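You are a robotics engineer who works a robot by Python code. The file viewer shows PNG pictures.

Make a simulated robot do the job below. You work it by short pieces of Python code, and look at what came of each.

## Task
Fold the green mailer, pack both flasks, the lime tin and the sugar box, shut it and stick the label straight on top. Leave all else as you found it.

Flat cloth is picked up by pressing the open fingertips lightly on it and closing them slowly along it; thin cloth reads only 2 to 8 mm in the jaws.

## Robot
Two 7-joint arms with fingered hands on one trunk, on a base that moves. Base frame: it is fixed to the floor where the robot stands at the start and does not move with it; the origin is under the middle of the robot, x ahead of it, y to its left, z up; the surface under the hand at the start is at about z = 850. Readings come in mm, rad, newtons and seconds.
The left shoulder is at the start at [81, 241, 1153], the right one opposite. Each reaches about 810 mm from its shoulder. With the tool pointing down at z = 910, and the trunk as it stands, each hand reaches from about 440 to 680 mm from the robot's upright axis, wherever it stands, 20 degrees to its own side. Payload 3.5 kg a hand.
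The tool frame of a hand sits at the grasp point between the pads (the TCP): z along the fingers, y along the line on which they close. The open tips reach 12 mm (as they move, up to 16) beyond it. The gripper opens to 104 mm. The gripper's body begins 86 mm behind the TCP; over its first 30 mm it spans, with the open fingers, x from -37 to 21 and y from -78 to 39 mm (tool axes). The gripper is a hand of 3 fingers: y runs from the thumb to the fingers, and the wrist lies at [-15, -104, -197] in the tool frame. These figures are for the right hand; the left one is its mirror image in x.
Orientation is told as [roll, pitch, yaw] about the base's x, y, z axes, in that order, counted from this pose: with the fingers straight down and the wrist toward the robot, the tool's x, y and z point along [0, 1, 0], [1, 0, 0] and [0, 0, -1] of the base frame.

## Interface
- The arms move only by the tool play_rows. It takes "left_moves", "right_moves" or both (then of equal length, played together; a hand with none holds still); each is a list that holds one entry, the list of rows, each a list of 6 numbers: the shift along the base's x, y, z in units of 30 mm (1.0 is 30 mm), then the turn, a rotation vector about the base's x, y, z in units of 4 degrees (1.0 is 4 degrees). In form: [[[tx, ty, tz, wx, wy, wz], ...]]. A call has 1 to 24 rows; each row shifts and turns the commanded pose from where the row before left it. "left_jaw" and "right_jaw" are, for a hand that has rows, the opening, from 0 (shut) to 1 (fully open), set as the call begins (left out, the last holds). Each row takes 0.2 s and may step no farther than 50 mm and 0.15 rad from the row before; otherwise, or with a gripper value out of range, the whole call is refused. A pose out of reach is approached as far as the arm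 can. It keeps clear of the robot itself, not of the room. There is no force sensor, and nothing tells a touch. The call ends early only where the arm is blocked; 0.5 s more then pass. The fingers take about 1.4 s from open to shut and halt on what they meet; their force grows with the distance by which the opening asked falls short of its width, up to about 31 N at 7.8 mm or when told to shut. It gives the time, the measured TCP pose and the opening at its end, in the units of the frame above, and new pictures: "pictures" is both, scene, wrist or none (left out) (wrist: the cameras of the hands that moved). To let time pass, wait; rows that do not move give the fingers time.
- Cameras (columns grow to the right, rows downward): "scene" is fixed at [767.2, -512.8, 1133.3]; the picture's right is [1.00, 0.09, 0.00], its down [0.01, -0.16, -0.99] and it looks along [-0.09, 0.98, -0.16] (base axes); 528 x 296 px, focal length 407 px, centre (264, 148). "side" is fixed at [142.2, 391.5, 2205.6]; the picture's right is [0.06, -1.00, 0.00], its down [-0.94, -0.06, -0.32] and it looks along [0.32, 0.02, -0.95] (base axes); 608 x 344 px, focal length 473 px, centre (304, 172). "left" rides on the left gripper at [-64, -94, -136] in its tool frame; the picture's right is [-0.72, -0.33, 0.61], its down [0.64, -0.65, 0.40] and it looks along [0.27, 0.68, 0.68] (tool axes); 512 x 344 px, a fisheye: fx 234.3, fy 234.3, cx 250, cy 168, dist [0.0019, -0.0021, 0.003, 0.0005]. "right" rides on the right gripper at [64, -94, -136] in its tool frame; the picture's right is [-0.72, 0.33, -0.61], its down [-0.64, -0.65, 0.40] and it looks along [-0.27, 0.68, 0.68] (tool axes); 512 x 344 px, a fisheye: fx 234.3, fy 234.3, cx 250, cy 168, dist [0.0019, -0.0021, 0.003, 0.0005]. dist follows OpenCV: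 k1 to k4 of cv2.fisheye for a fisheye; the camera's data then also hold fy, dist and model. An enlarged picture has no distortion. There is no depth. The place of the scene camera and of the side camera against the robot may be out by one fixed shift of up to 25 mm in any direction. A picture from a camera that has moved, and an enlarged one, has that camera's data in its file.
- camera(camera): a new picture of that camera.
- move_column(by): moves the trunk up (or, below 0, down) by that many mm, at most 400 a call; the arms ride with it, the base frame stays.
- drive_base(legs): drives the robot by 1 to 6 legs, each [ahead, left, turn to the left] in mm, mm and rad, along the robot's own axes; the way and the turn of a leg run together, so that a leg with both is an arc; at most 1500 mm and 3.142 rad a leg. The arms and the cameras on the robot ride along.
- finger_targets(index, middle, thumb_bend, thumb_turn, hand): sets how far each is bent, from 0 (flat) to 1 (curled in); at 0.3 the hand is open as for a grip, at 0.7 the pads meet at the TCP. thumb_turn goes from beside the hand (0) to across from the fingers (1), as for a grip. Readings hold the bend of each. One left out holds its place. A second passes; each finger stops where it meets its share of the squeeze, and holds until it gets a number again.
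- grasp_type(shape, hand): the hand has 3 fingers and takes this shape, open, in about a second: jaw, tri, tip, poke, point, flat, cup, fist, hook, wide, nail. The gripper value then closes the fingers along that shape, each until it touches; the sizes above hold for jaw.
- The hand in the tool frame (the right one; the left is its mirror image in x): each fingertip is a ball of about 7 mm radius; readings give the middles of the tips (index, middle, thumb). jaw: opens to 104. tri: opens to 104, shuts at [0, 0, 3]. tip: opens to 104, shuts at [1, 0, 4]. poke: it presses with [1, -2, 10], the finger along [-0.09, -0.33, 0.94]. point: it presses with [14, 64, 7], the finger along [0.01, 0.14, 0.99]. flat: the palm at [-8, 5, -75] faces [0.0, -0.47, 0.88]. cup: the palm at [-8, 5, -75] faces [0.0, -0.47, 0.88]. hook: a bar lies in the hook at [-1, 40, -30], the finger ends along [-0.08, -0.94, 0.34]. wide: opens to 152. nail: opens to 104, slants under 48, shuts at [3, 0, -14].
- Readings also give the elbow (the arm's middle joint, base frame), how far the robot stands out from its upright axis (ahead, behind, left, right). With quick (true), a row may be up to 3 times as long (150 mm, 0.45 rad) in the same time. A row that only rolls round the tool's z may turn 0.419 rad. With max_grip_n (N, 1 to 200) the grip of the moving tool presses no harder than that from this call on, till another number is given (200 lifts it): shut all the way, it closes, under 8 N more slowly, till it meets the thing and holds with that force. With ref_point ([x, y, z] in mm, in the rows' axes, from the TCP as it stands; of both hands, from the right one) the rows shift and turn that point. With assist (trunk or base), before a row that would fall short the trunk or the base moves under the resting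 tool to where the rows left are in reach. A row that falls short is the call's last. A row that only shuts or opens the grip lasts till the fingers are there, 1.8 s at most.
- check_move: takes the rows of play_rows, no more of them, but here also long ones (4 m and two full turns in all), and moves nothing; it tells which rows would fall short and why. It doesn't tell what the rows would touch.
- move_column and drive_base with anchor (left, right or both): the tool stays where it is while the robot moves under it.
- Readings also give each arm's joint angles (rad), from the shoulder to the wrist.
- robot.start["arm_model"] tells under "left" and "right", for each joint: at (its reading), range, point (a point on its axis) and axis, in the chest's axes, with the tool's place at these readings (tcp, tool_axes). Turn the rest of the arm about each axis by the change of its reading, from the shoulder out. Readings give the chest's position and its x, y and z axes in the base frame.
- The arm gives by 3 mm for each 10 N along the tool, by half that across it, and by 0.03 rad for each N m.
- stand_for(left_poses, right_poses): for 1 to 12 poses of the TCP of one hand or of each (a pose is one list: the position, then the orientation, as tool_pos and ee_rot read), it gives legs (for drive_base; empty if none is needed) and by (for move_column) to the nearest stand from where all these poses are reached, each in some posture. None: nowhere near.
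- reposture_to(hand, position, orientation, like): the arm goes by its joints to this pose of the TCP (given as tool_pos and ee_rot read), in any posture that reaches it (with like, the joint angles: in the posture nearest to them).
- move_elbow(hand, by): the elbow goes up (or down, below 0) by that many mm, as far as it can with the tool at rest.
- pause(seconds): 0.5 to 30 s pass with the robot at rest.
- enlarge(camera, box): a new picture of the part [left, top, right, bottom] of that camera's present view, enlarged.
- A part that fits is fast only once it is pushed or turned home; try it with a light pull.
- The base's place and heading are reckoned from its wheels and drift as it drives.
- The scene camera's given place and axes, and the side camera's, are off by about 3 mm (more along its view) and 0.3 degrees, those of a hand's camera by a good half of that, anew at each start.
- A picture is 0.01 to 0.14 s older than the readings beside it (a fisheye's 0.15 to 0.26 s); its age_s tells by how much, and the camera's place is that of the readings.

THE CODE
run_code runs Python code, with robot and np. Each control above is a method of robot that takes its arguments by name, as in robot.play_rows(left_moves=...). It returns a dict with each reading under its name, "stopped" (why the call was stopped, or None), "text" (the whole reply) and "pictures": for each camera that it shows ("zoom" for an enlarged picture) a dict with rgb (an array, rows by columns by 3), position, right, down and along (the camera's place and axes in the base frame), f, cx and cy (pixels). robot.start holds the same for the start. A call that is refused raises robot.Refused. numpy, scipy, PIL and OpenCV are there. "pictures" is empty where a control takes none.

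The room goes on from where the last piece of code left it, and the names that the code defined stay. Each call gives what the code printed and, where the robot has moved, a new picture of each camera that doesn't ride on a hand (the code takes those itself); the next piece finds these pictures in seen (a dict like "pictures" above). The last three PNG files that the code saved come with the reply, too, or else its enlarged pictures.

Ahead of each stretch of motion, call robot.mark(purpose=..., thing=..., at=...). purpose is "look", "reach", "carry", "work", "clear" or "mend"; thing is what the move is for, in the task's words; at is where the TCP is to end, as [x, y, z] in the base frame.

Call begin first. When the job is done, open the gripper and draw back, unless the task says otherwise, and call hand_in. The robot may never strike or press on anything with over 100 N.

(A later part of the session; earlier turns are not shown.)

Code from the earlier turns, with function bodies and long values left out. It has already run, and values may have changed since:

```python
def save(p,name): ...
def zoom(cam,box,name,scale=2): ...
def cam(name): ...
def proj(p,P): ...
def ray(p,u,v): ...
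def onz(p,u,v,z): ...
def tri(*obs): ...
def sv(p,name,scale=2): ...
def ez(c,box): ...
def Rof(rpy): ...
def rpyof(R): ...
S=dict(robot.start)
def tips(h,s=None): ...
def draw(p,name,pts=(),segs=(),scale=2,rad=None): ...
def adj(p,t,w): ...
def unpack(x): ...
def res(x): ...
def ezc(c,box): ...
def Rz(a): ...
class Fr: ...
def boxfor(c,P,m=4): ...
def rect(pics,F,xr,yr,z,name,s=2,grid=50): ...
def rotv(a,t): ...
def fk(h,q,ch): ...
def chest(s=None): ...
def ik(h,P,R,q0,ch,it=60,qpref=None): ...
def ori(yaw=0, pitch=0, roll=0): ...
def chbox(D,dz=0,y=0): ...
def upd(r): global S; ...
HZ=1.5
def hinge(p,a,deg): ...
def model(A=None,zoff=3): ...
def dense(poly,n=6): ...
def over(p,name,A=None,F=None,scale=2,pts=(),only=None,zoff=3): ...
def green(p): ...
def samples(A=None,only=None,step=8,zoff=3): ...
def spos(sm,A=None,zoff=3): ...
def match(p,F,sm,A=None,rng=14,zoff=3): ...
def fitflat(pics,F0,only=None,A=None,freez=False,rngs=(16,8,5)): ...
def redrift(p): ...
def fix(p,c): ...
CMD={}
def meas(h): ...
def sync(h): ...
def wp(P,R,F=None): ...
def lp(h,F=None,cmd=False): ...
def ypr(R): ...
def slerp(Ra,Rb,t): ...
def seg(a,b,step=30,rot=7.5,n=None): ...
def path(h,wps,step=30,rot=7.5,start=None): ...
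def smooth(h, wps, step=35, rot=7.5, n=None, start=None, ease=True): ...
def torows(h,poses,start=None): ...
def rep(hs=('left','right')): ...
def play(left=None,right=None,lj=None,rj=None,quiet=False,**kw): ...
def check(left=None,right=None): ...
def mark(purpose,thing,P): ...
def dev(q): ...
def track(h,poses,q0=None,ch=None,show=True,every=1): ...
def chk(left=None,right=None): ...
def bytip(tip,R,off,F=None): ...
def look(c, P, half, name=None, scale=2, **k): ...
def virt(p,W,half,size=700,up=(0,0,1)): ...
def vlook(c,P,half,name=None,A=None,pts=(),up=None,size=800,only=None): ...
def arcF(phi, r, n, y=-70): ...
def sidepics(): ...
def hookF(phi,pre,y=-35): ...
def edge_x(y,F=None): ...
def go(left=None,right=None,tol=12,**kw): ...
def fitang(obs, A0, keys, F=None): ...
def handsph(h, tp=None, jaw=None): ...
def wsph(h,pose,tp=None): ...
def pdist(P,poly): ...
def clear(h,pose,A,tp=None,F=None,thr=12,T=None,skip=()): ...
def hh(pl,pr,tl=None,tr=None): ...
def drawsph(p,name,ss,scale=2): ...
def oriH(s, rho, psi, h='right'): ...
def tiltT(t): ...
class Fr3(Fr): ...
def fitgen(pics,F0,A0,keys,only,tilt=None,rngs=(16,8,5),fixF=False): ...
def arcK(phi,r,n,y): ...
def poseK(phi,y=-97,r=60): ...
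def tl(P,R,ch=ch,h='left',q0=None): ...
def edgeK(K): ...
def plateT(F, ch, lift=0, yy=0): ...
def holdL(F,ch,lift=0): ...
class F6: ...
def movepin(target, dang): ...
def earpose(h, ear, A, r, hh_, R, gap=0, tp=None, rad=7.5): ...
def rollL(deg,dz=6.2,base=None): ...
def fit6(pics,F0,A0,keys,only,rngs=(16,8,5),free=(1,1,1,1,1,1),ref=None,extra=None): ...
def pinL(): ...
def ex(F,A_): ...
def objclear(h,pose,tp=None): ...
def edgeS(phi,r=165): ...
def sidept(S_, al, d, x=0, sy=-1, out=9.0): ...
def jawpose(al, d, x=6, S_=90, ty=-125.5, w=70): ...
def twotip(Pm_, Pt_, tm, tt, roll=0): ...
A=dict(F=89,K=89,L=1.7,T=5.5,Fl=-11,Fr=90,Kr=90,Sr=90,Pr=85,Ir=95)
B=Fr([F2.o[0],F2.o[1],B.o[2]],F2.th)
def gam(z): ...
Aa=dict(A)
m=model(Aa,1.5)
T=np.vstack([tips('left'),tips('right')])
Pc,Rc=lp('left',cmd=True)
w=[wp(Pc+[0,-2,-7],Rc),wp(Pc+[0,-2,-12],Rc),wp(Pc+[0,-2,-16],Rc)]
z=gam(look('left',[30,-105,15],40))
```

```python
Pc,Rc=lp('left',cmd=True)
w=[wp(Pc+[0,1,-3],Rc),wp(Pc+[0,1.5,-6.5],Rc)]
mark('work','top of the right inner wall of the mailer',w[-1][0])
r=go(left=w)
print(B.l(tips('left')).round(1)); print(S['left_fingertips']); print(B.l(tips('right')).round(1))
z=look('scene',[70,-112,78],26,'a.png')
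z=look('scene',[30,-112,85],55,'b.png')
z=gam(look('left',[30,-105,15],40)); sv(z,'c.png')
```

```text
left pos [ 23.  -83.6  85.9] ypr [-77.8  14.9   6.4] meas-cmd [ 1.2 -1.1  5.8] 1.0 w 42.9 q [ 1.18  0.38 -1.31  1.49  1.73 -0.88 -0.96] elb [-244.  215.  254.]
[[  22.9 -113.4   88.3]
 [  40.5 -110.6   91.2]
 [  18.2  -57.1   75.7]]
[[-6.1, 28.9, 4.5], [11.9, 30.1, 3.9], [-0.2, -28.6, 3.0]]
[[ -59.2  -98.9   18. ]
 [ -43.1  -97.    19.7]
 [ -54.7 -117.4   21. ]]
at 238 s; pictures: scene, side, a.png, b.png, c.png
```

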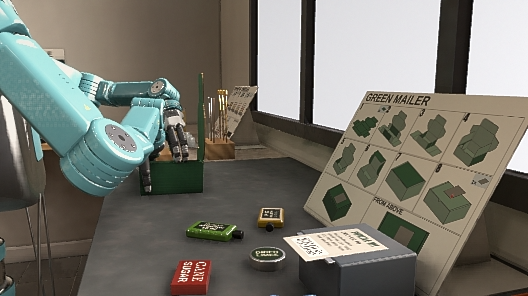

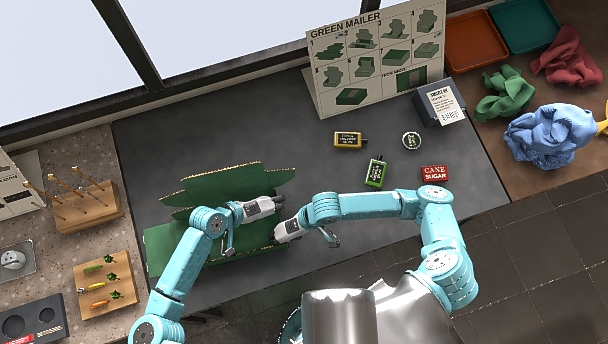

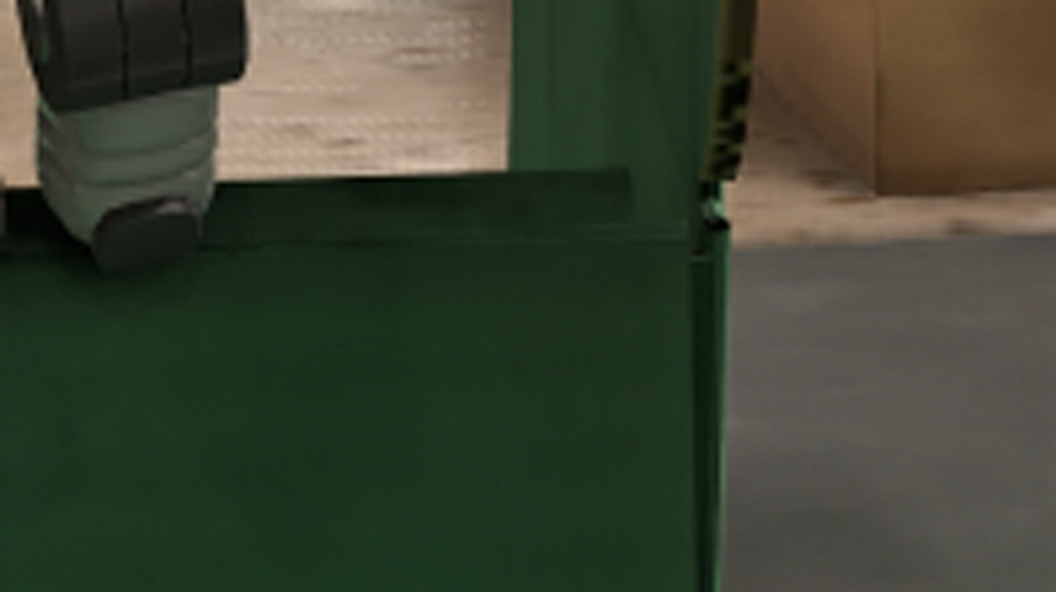

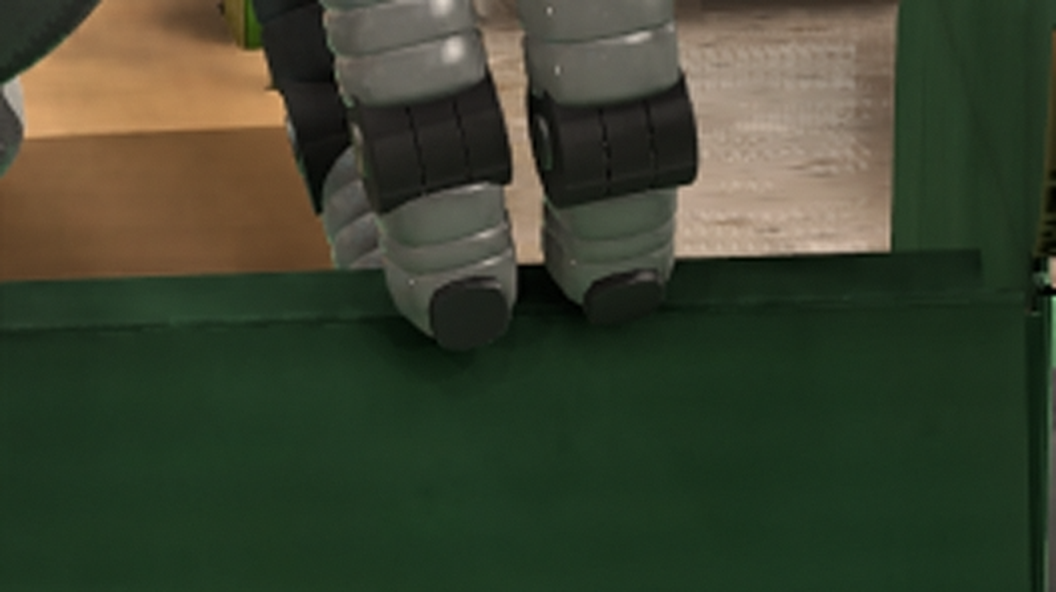

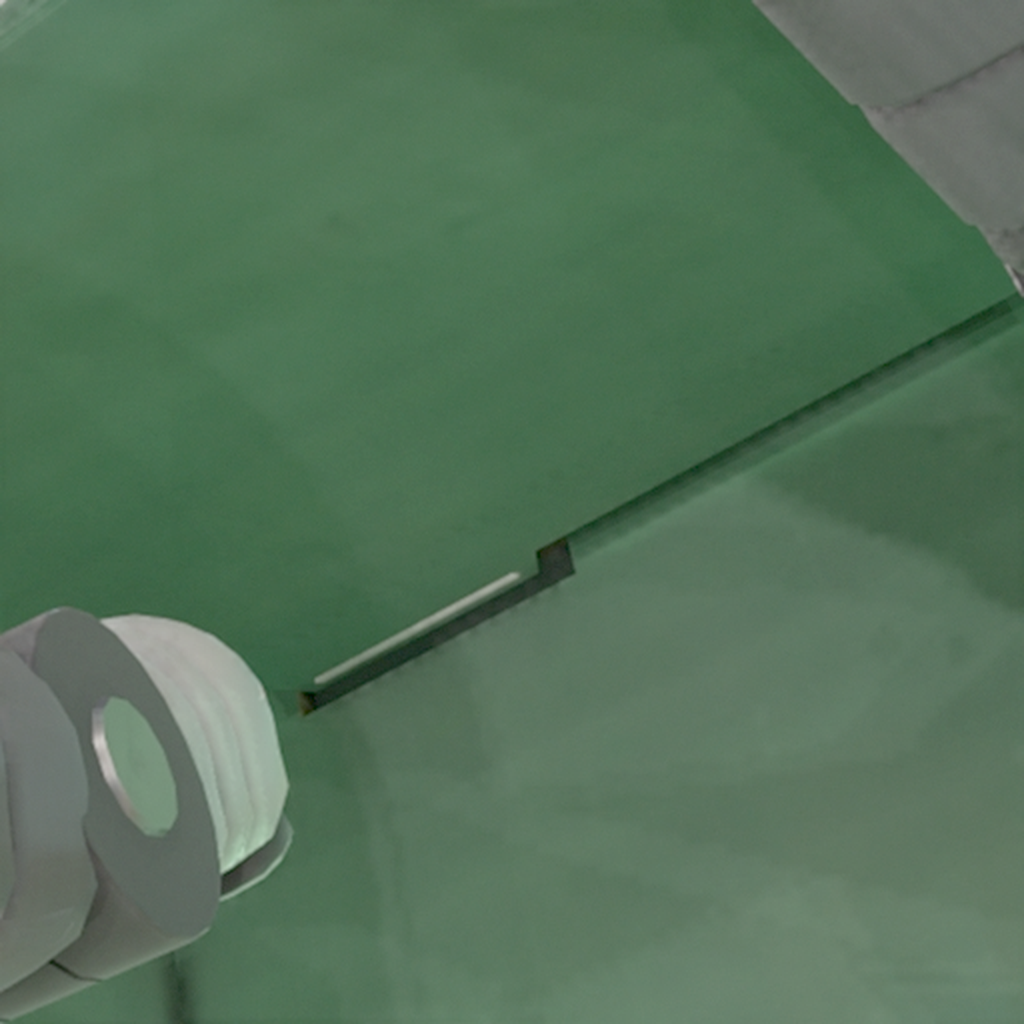

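```python
T=np.vstack([tips('left'),tips('right')])
z=gam(look('left',[30,-111,88],28)); draw(z,'a.png',pts=T,scale=2,rad=7)
z=gam(look('side',[40,-111,88],60)); draw(z,'b.png',pts=T,scale=2,rad=7)
p=cam('left');print(B.l(p['position']))
p=cam('right');print(B.l(p['position'])); sv(p,'c.png')
```

```text
[-77.681  21.634 184.6  ]
[-117.301 -213.974  153.7  ]
at 238 s; pictures: a.png, b.png, c.png
```

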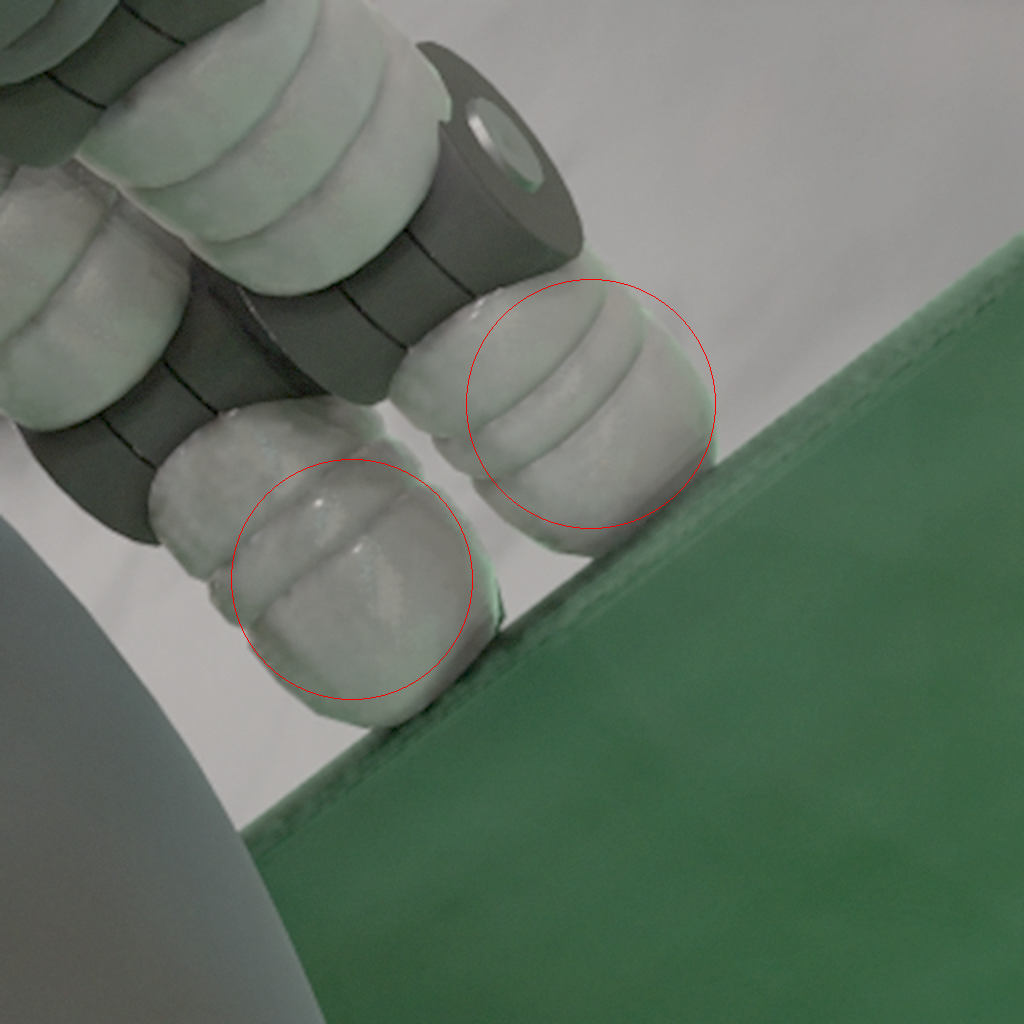

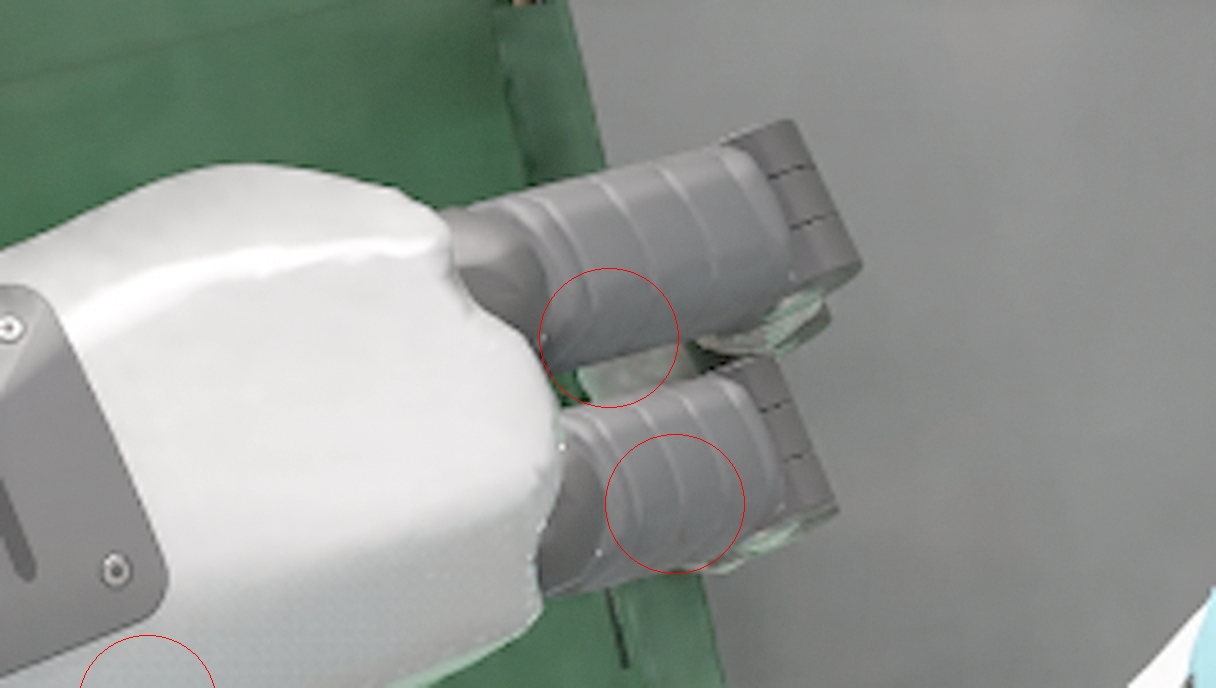

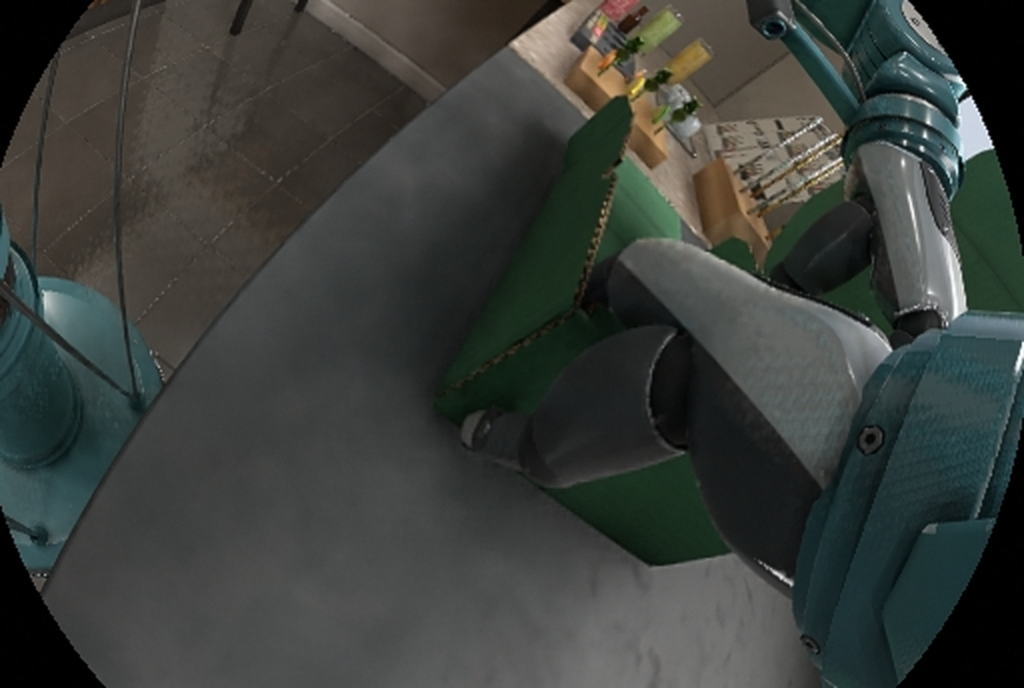

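```python
Pc,Rc=lp('left',cmd=True)
w=[wp(Pc+[0,1,10],Rc),wp(Pc+[0,6,15],Rc),wp(Pc+[0,8,12],Rc),wp(Pc+[0,7.5,5],Rc),wp(Pc+[0,7.5,1],Rc)]
mark('work','top of the right inner wall of the mailer',w[-1][0])
r=go(left=w)
print(B.l(tips('left')).round(1)); print(S['left_fingertips']); print(B.l(tips('right')).round(1))
z=look('scene',[70,-112,78],26,'a.png')
z=gam(look('side',[40,-111,88],60)); sv(z,'b.png')
z=gam(look('left',[30,-105,15],40)); sv(z,'c.png')
```

```text
left pos [ 23.6 -74.1  90. ] ypr [-77.7  15.2   6.2] meas-cmd [1.7 0.8 8.9] 1.2 w 41.8 q [ 1.18  0.39 -1.29  1.49  1.74 -0.9  -0.98] elb [-250.  221.  254.]
[[  23.6 -104.4   93.1]
 [  39.7  -99.8   95.8]
 [  18.8  -47.7   79.6]]
[[-6.0, 29.6, 4.1], [10.9, 28.7, 3.0], [-0.2, -28.6, 3.0]]
[[ -59.4  -98.9   17.9]
 [ -43.3  -96.9   19.6]
 [ -53.2 -117.5   20.5]]
at 240 s; pictures: scene, side, a.png, b.png, c.png
```

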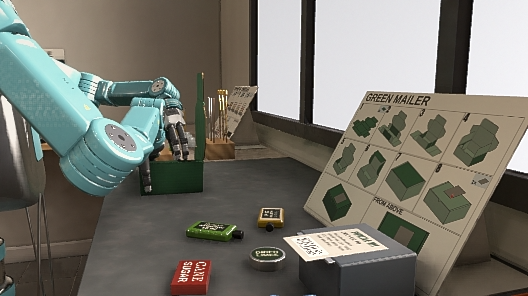

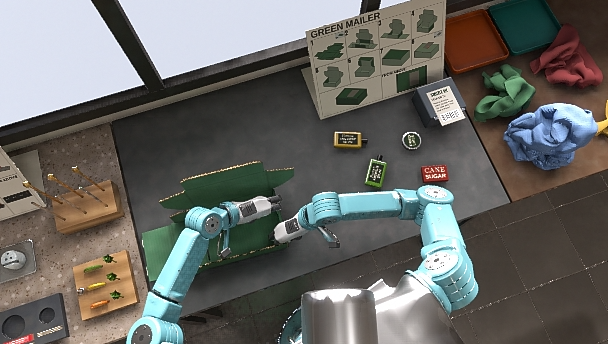

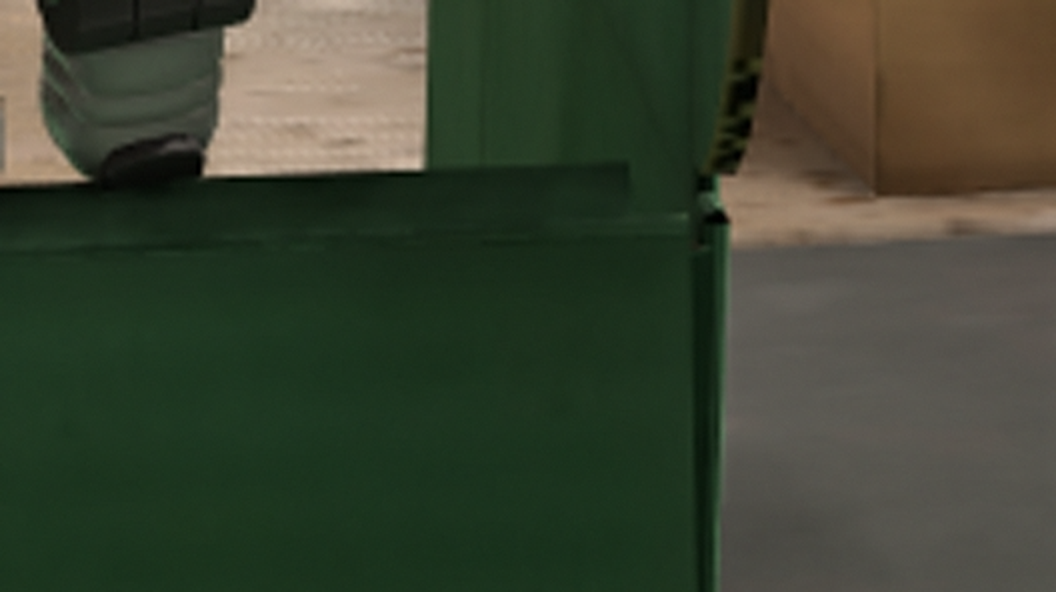

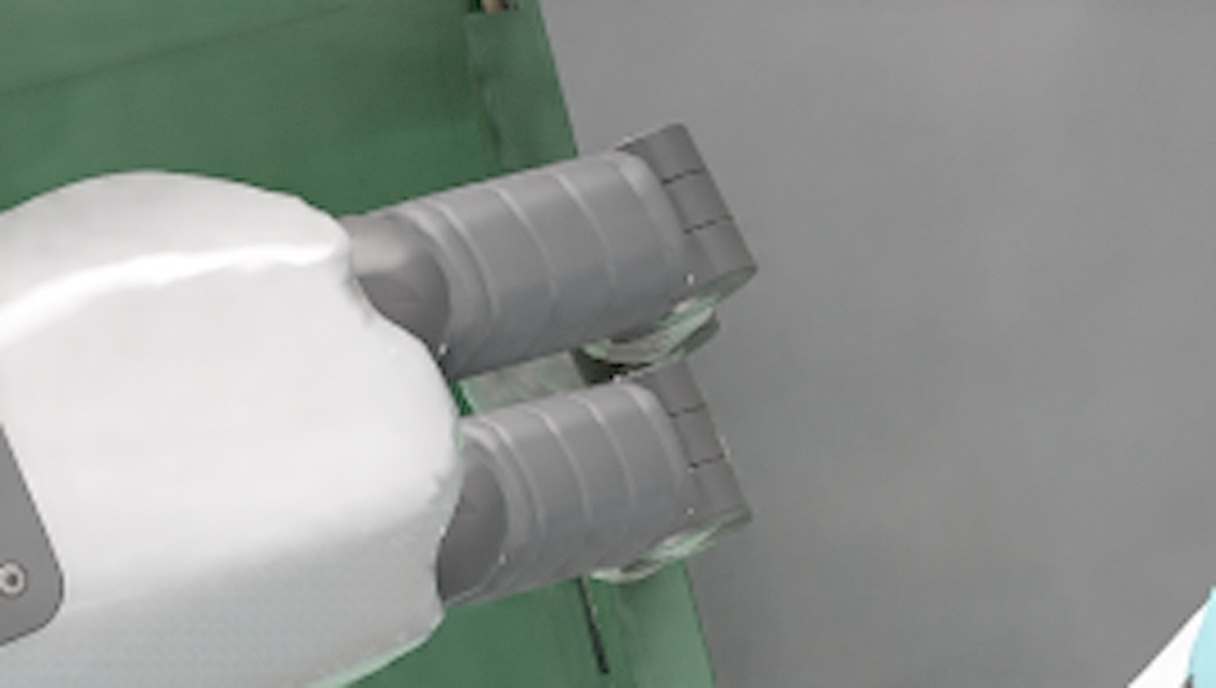

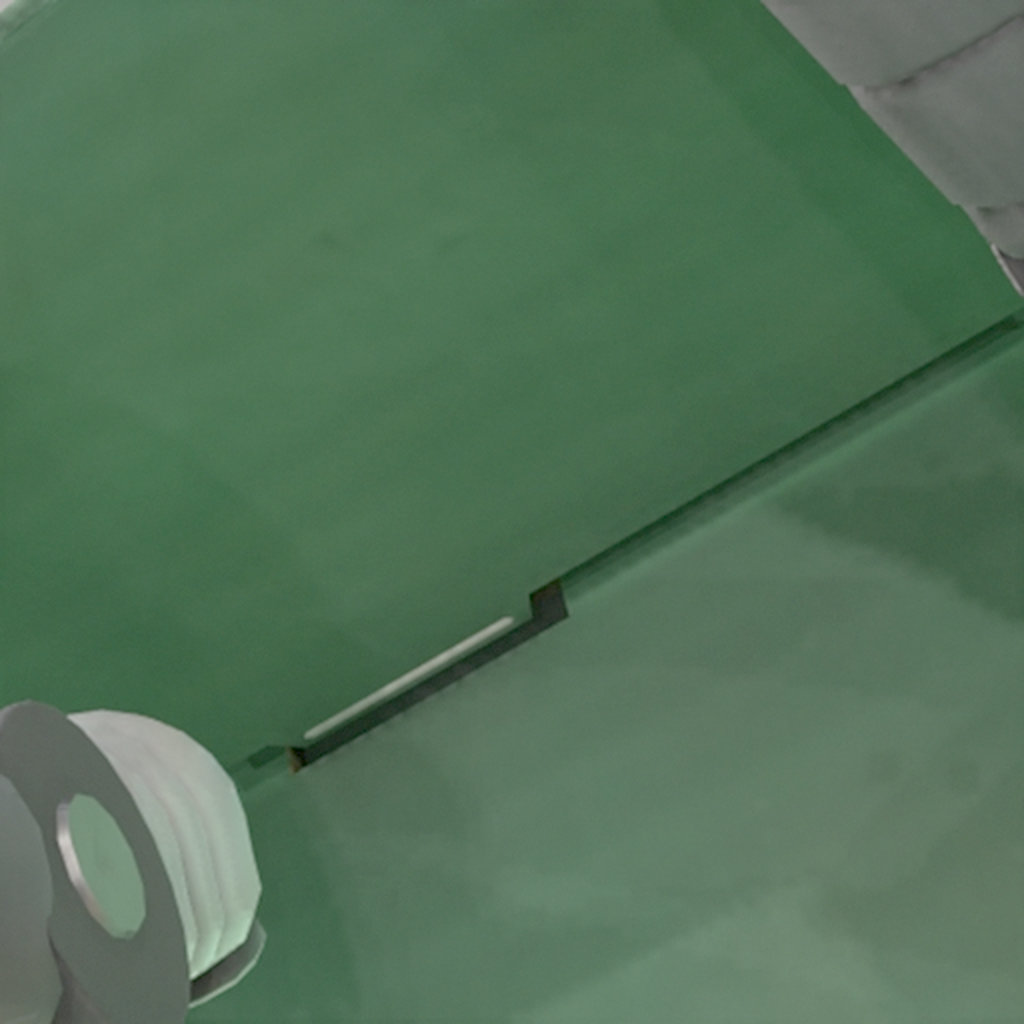

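```python
mark('work','right inner wall of the mailer',CMD['right'][0])
r=go(right=[CMD['right']]*2,rj=0.0,max_grip_n=4)
rep()
print(B.l(tips('left')).round(1)); print(S['right_fingertips']); print(B.l(tips('right')).round(1))
z=look('scene',[70,-112,78],26,'a.png')
z=gam(look('side',[40,-111,88],60)); sv(z,'b.png')
z=gam(look('left',[30,-105,15],40)); sv(z,'c.png')
```

```text
right pos [ -53.5 -117.    21. ] ypr [90.2  0.6 -0.1] meas-cmd [0.7 2.9 0.6] 0.4 w 13.5 q [ 0.62  0.62 -0.95  2.07  0.87 -1.16 -0.12] elb [ -85. -493.  169.]
left pos [ 23.4 -74.3  90.4] ypr [-77.7  15.3   6.2] meas-cmd [1.6 0.7 9.3] 1.4 w 40.6 q [ 1.18  0.39 -1.29  1.49  1.74 -0.9  -0.98] elb [-250.  221.  254.]
right pos [ -53.5 -117.    21. ] ypr [90.2  0.6 -0.1] meas-cmd [0.7 2.9 0.6] 0.4 w 13.5 q [ 0.62  0.62 -0.95  2.07  0.87 -1.16 -0.12] elb [ -85. -493.  169.]
[[  23.3 -104.1   93.9]
 [  39.5  -99.9   96.3]
 [  18.6  -47.9   80. ]]
[[6.4, 19.7, 4.0], [-11.0, 20.9, 2.5], [1.7, -1.5, 2.1]]
[[ -60.   -97.3   17.2]
 [ -42.6  -96.    18.7]
 [ -55.2 -118.5   18.9]]
at 241 s; pictures: scene, side, a.png, b.png, c.png
```

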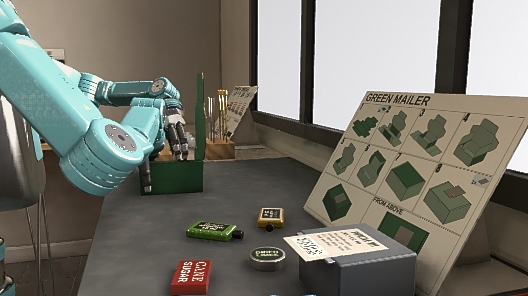

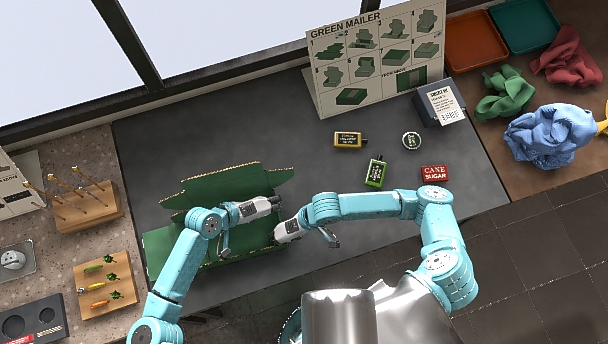

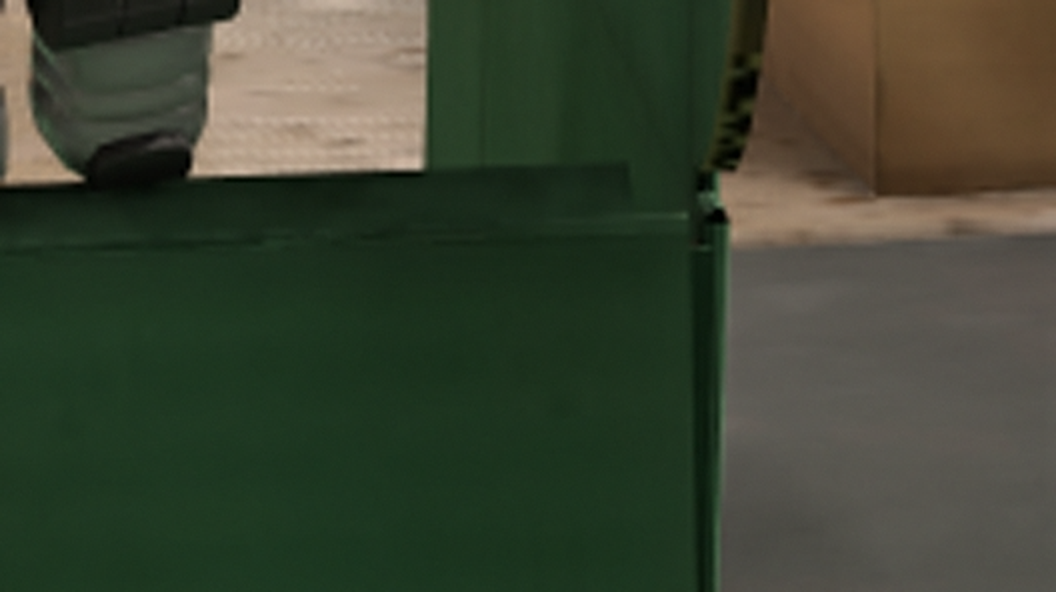

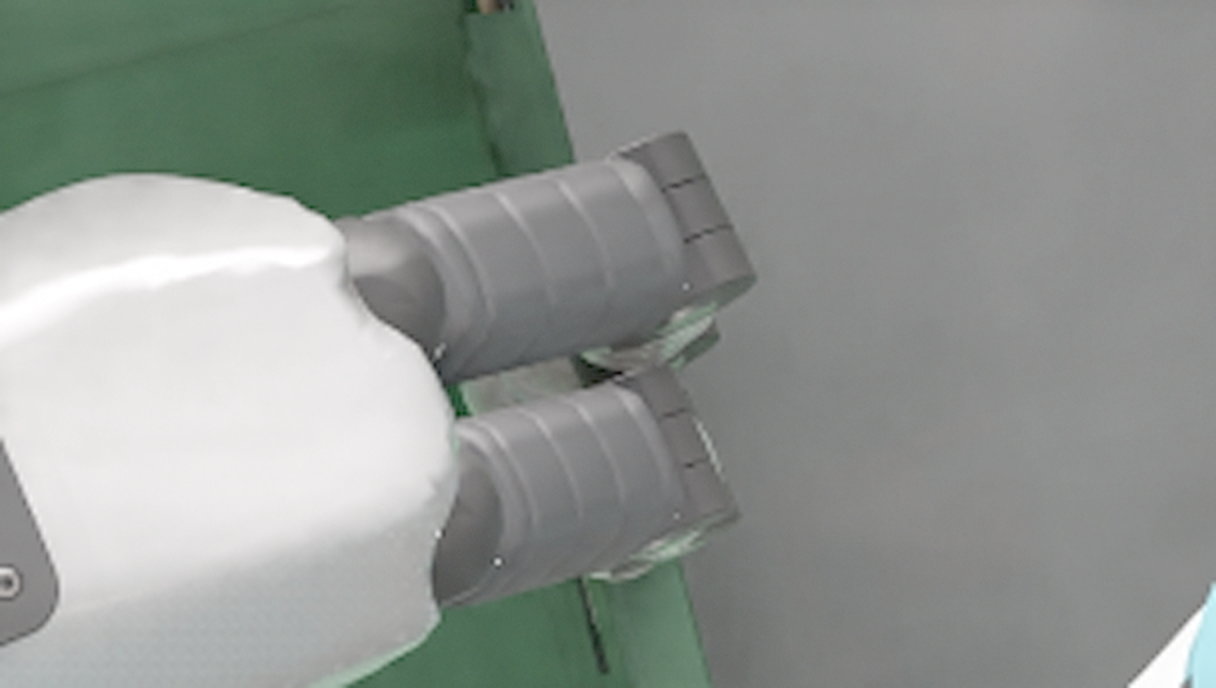

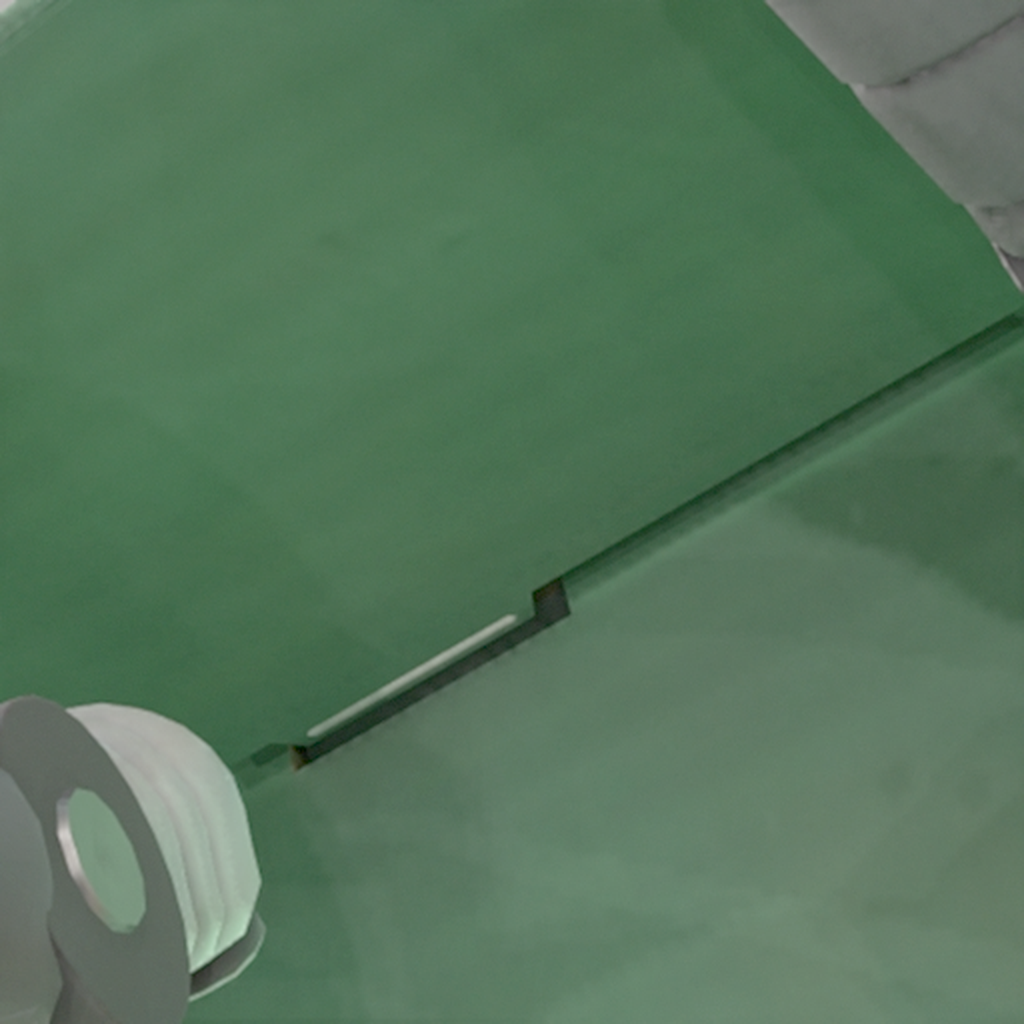

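```python
z=gam(look('right',[-77,-110,55],55)); sv(z,'a.png')
z=gam(look('side',[30,110,3],50)); sv(z,'b.png')
z=gam(look('left',[-55,-100,45],50)); sv(z,'c.png')
print(HZ)
```

```text
1.5
at 241 s; pictures: a.png, b.png, c.png
```

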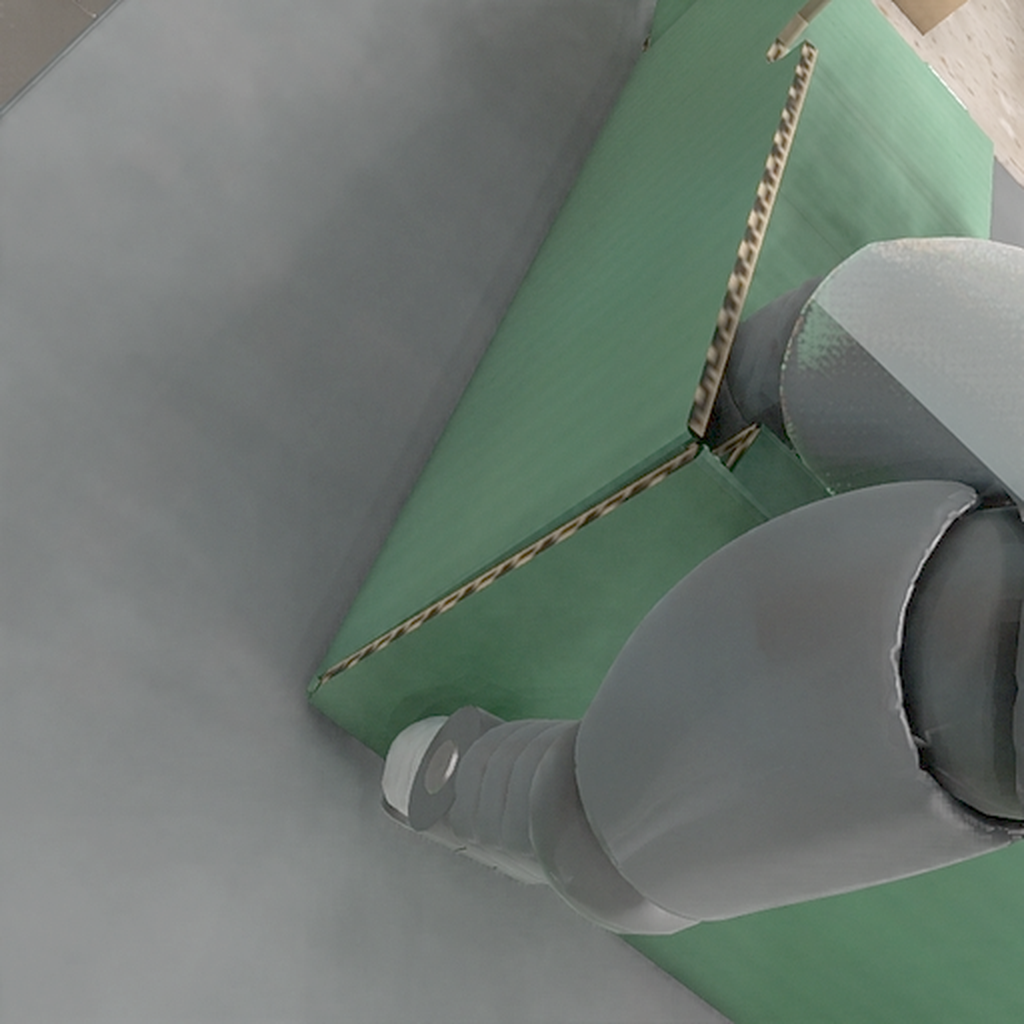

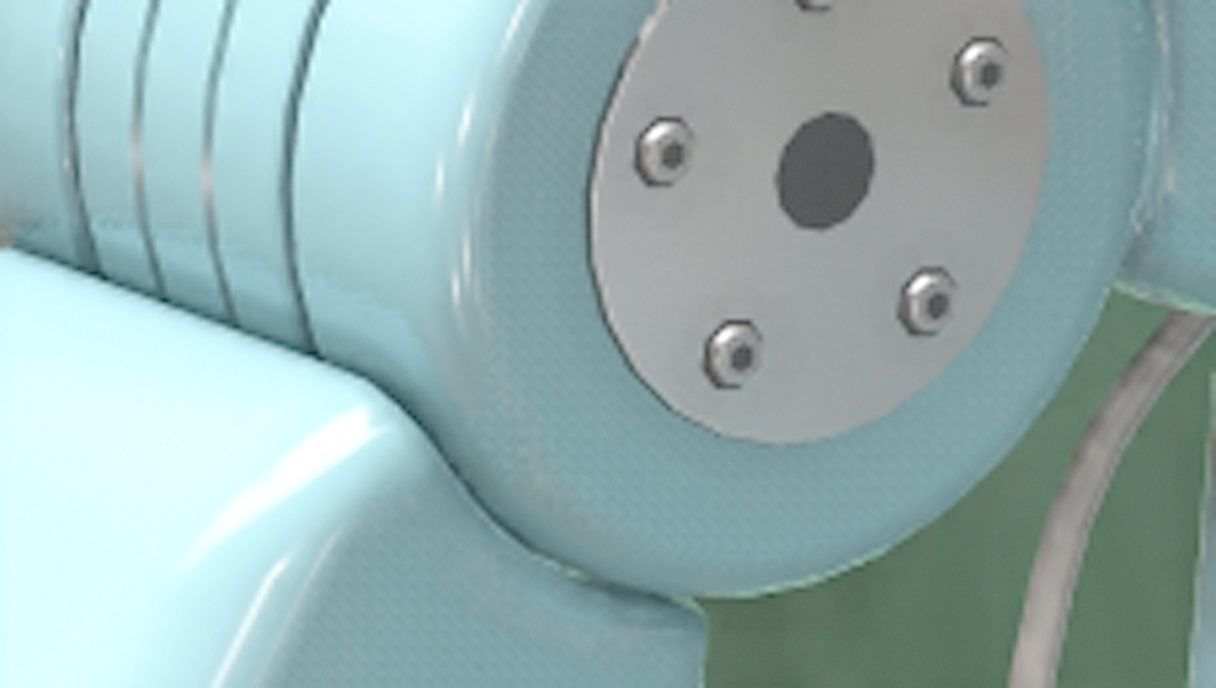

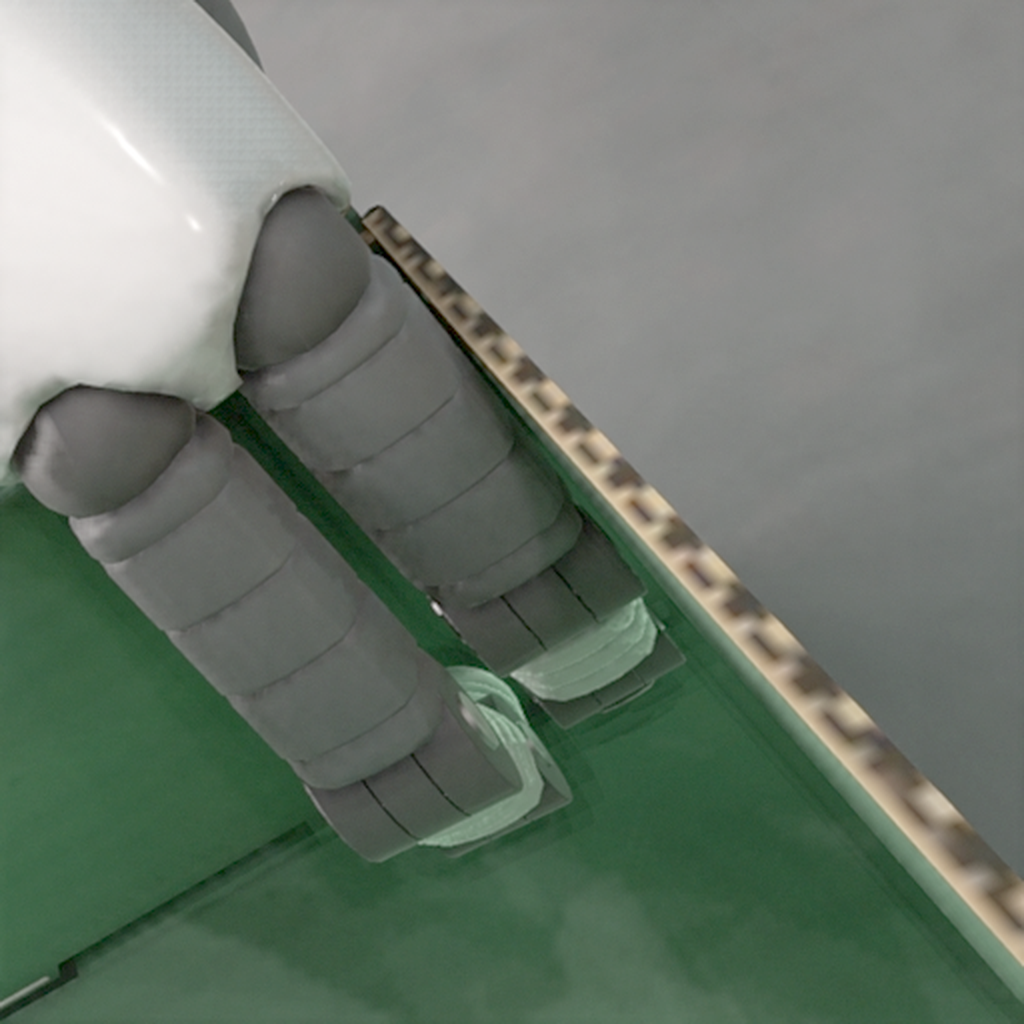

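```python
def spine_v(z,us=(440,500)):
    a=z['rgb'].astype(float); return a.shape
z0=look('scene',[70,-112,78],26)
mark('work','right inner wall of the mailer',CMD['right'][0])
r=go(right=[CMD['right']]*3,rj=0.0,max_grip_n=200)
rep()
print(B.l(tips('left')).round(1)); print(S['right_fingertips']); print(B.l(tips('right')).round(1))
z=look('scene',[70,-112,78],26,'a.png')
z=gam(look('right',[-77,-112,80],22)); sv(z,'b.png')
z=gam(look('left',[30,-105,15],40)); sv(z,'c.png')
```

```text
right pos [ -54.2 -119.8   19.9] ypr [90.4  0.6  0.1] meas-cmd [ 0.1  0.1 -0.5] 0.4 w 12.6 q [ 0.62  0.62 -0.95  2.07  0.87 -1.16 -0.12] elb [ -87. -495.  170.]
left pos [ 23.3 -74.5  89.8] ypr [-77.6  15.2   6.4] meas-cmd [1.5 0.5 8.7] 1.3 w 40.6 q [ 1.18  0.39 -1.29  1.49  1.74 -0.9  -0.98] elb [-250.  221.  254.]
right pos [ -54.2 -119.8   19.9] ypr [90.4  0.6  0.1] meas-cmd [ 0.1  0.1 -0.5] 0.4 w 12.6 q [ 0.62  0.62 -0.95  2.07  0.87 -1.16 -0.12] elb [ -87. -495.  170.]
[[  23.3 -104.3   93.2]
 [  39.5 -100.1   95.6]
 [  18.5  -48.1   79.4]]
[[3.5, 19.0, 2.4], [-10.8, 19.9, 1.7], [0.2, 0.5, 0.8]]
[[ -57.8 -100.8   17.7]
 [ -43.5  -99.8   18.4]
 [ -54.4 -119.3   19.1]]
at 242 s; pictures: scene, side, a.png, b.png, c.png
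```

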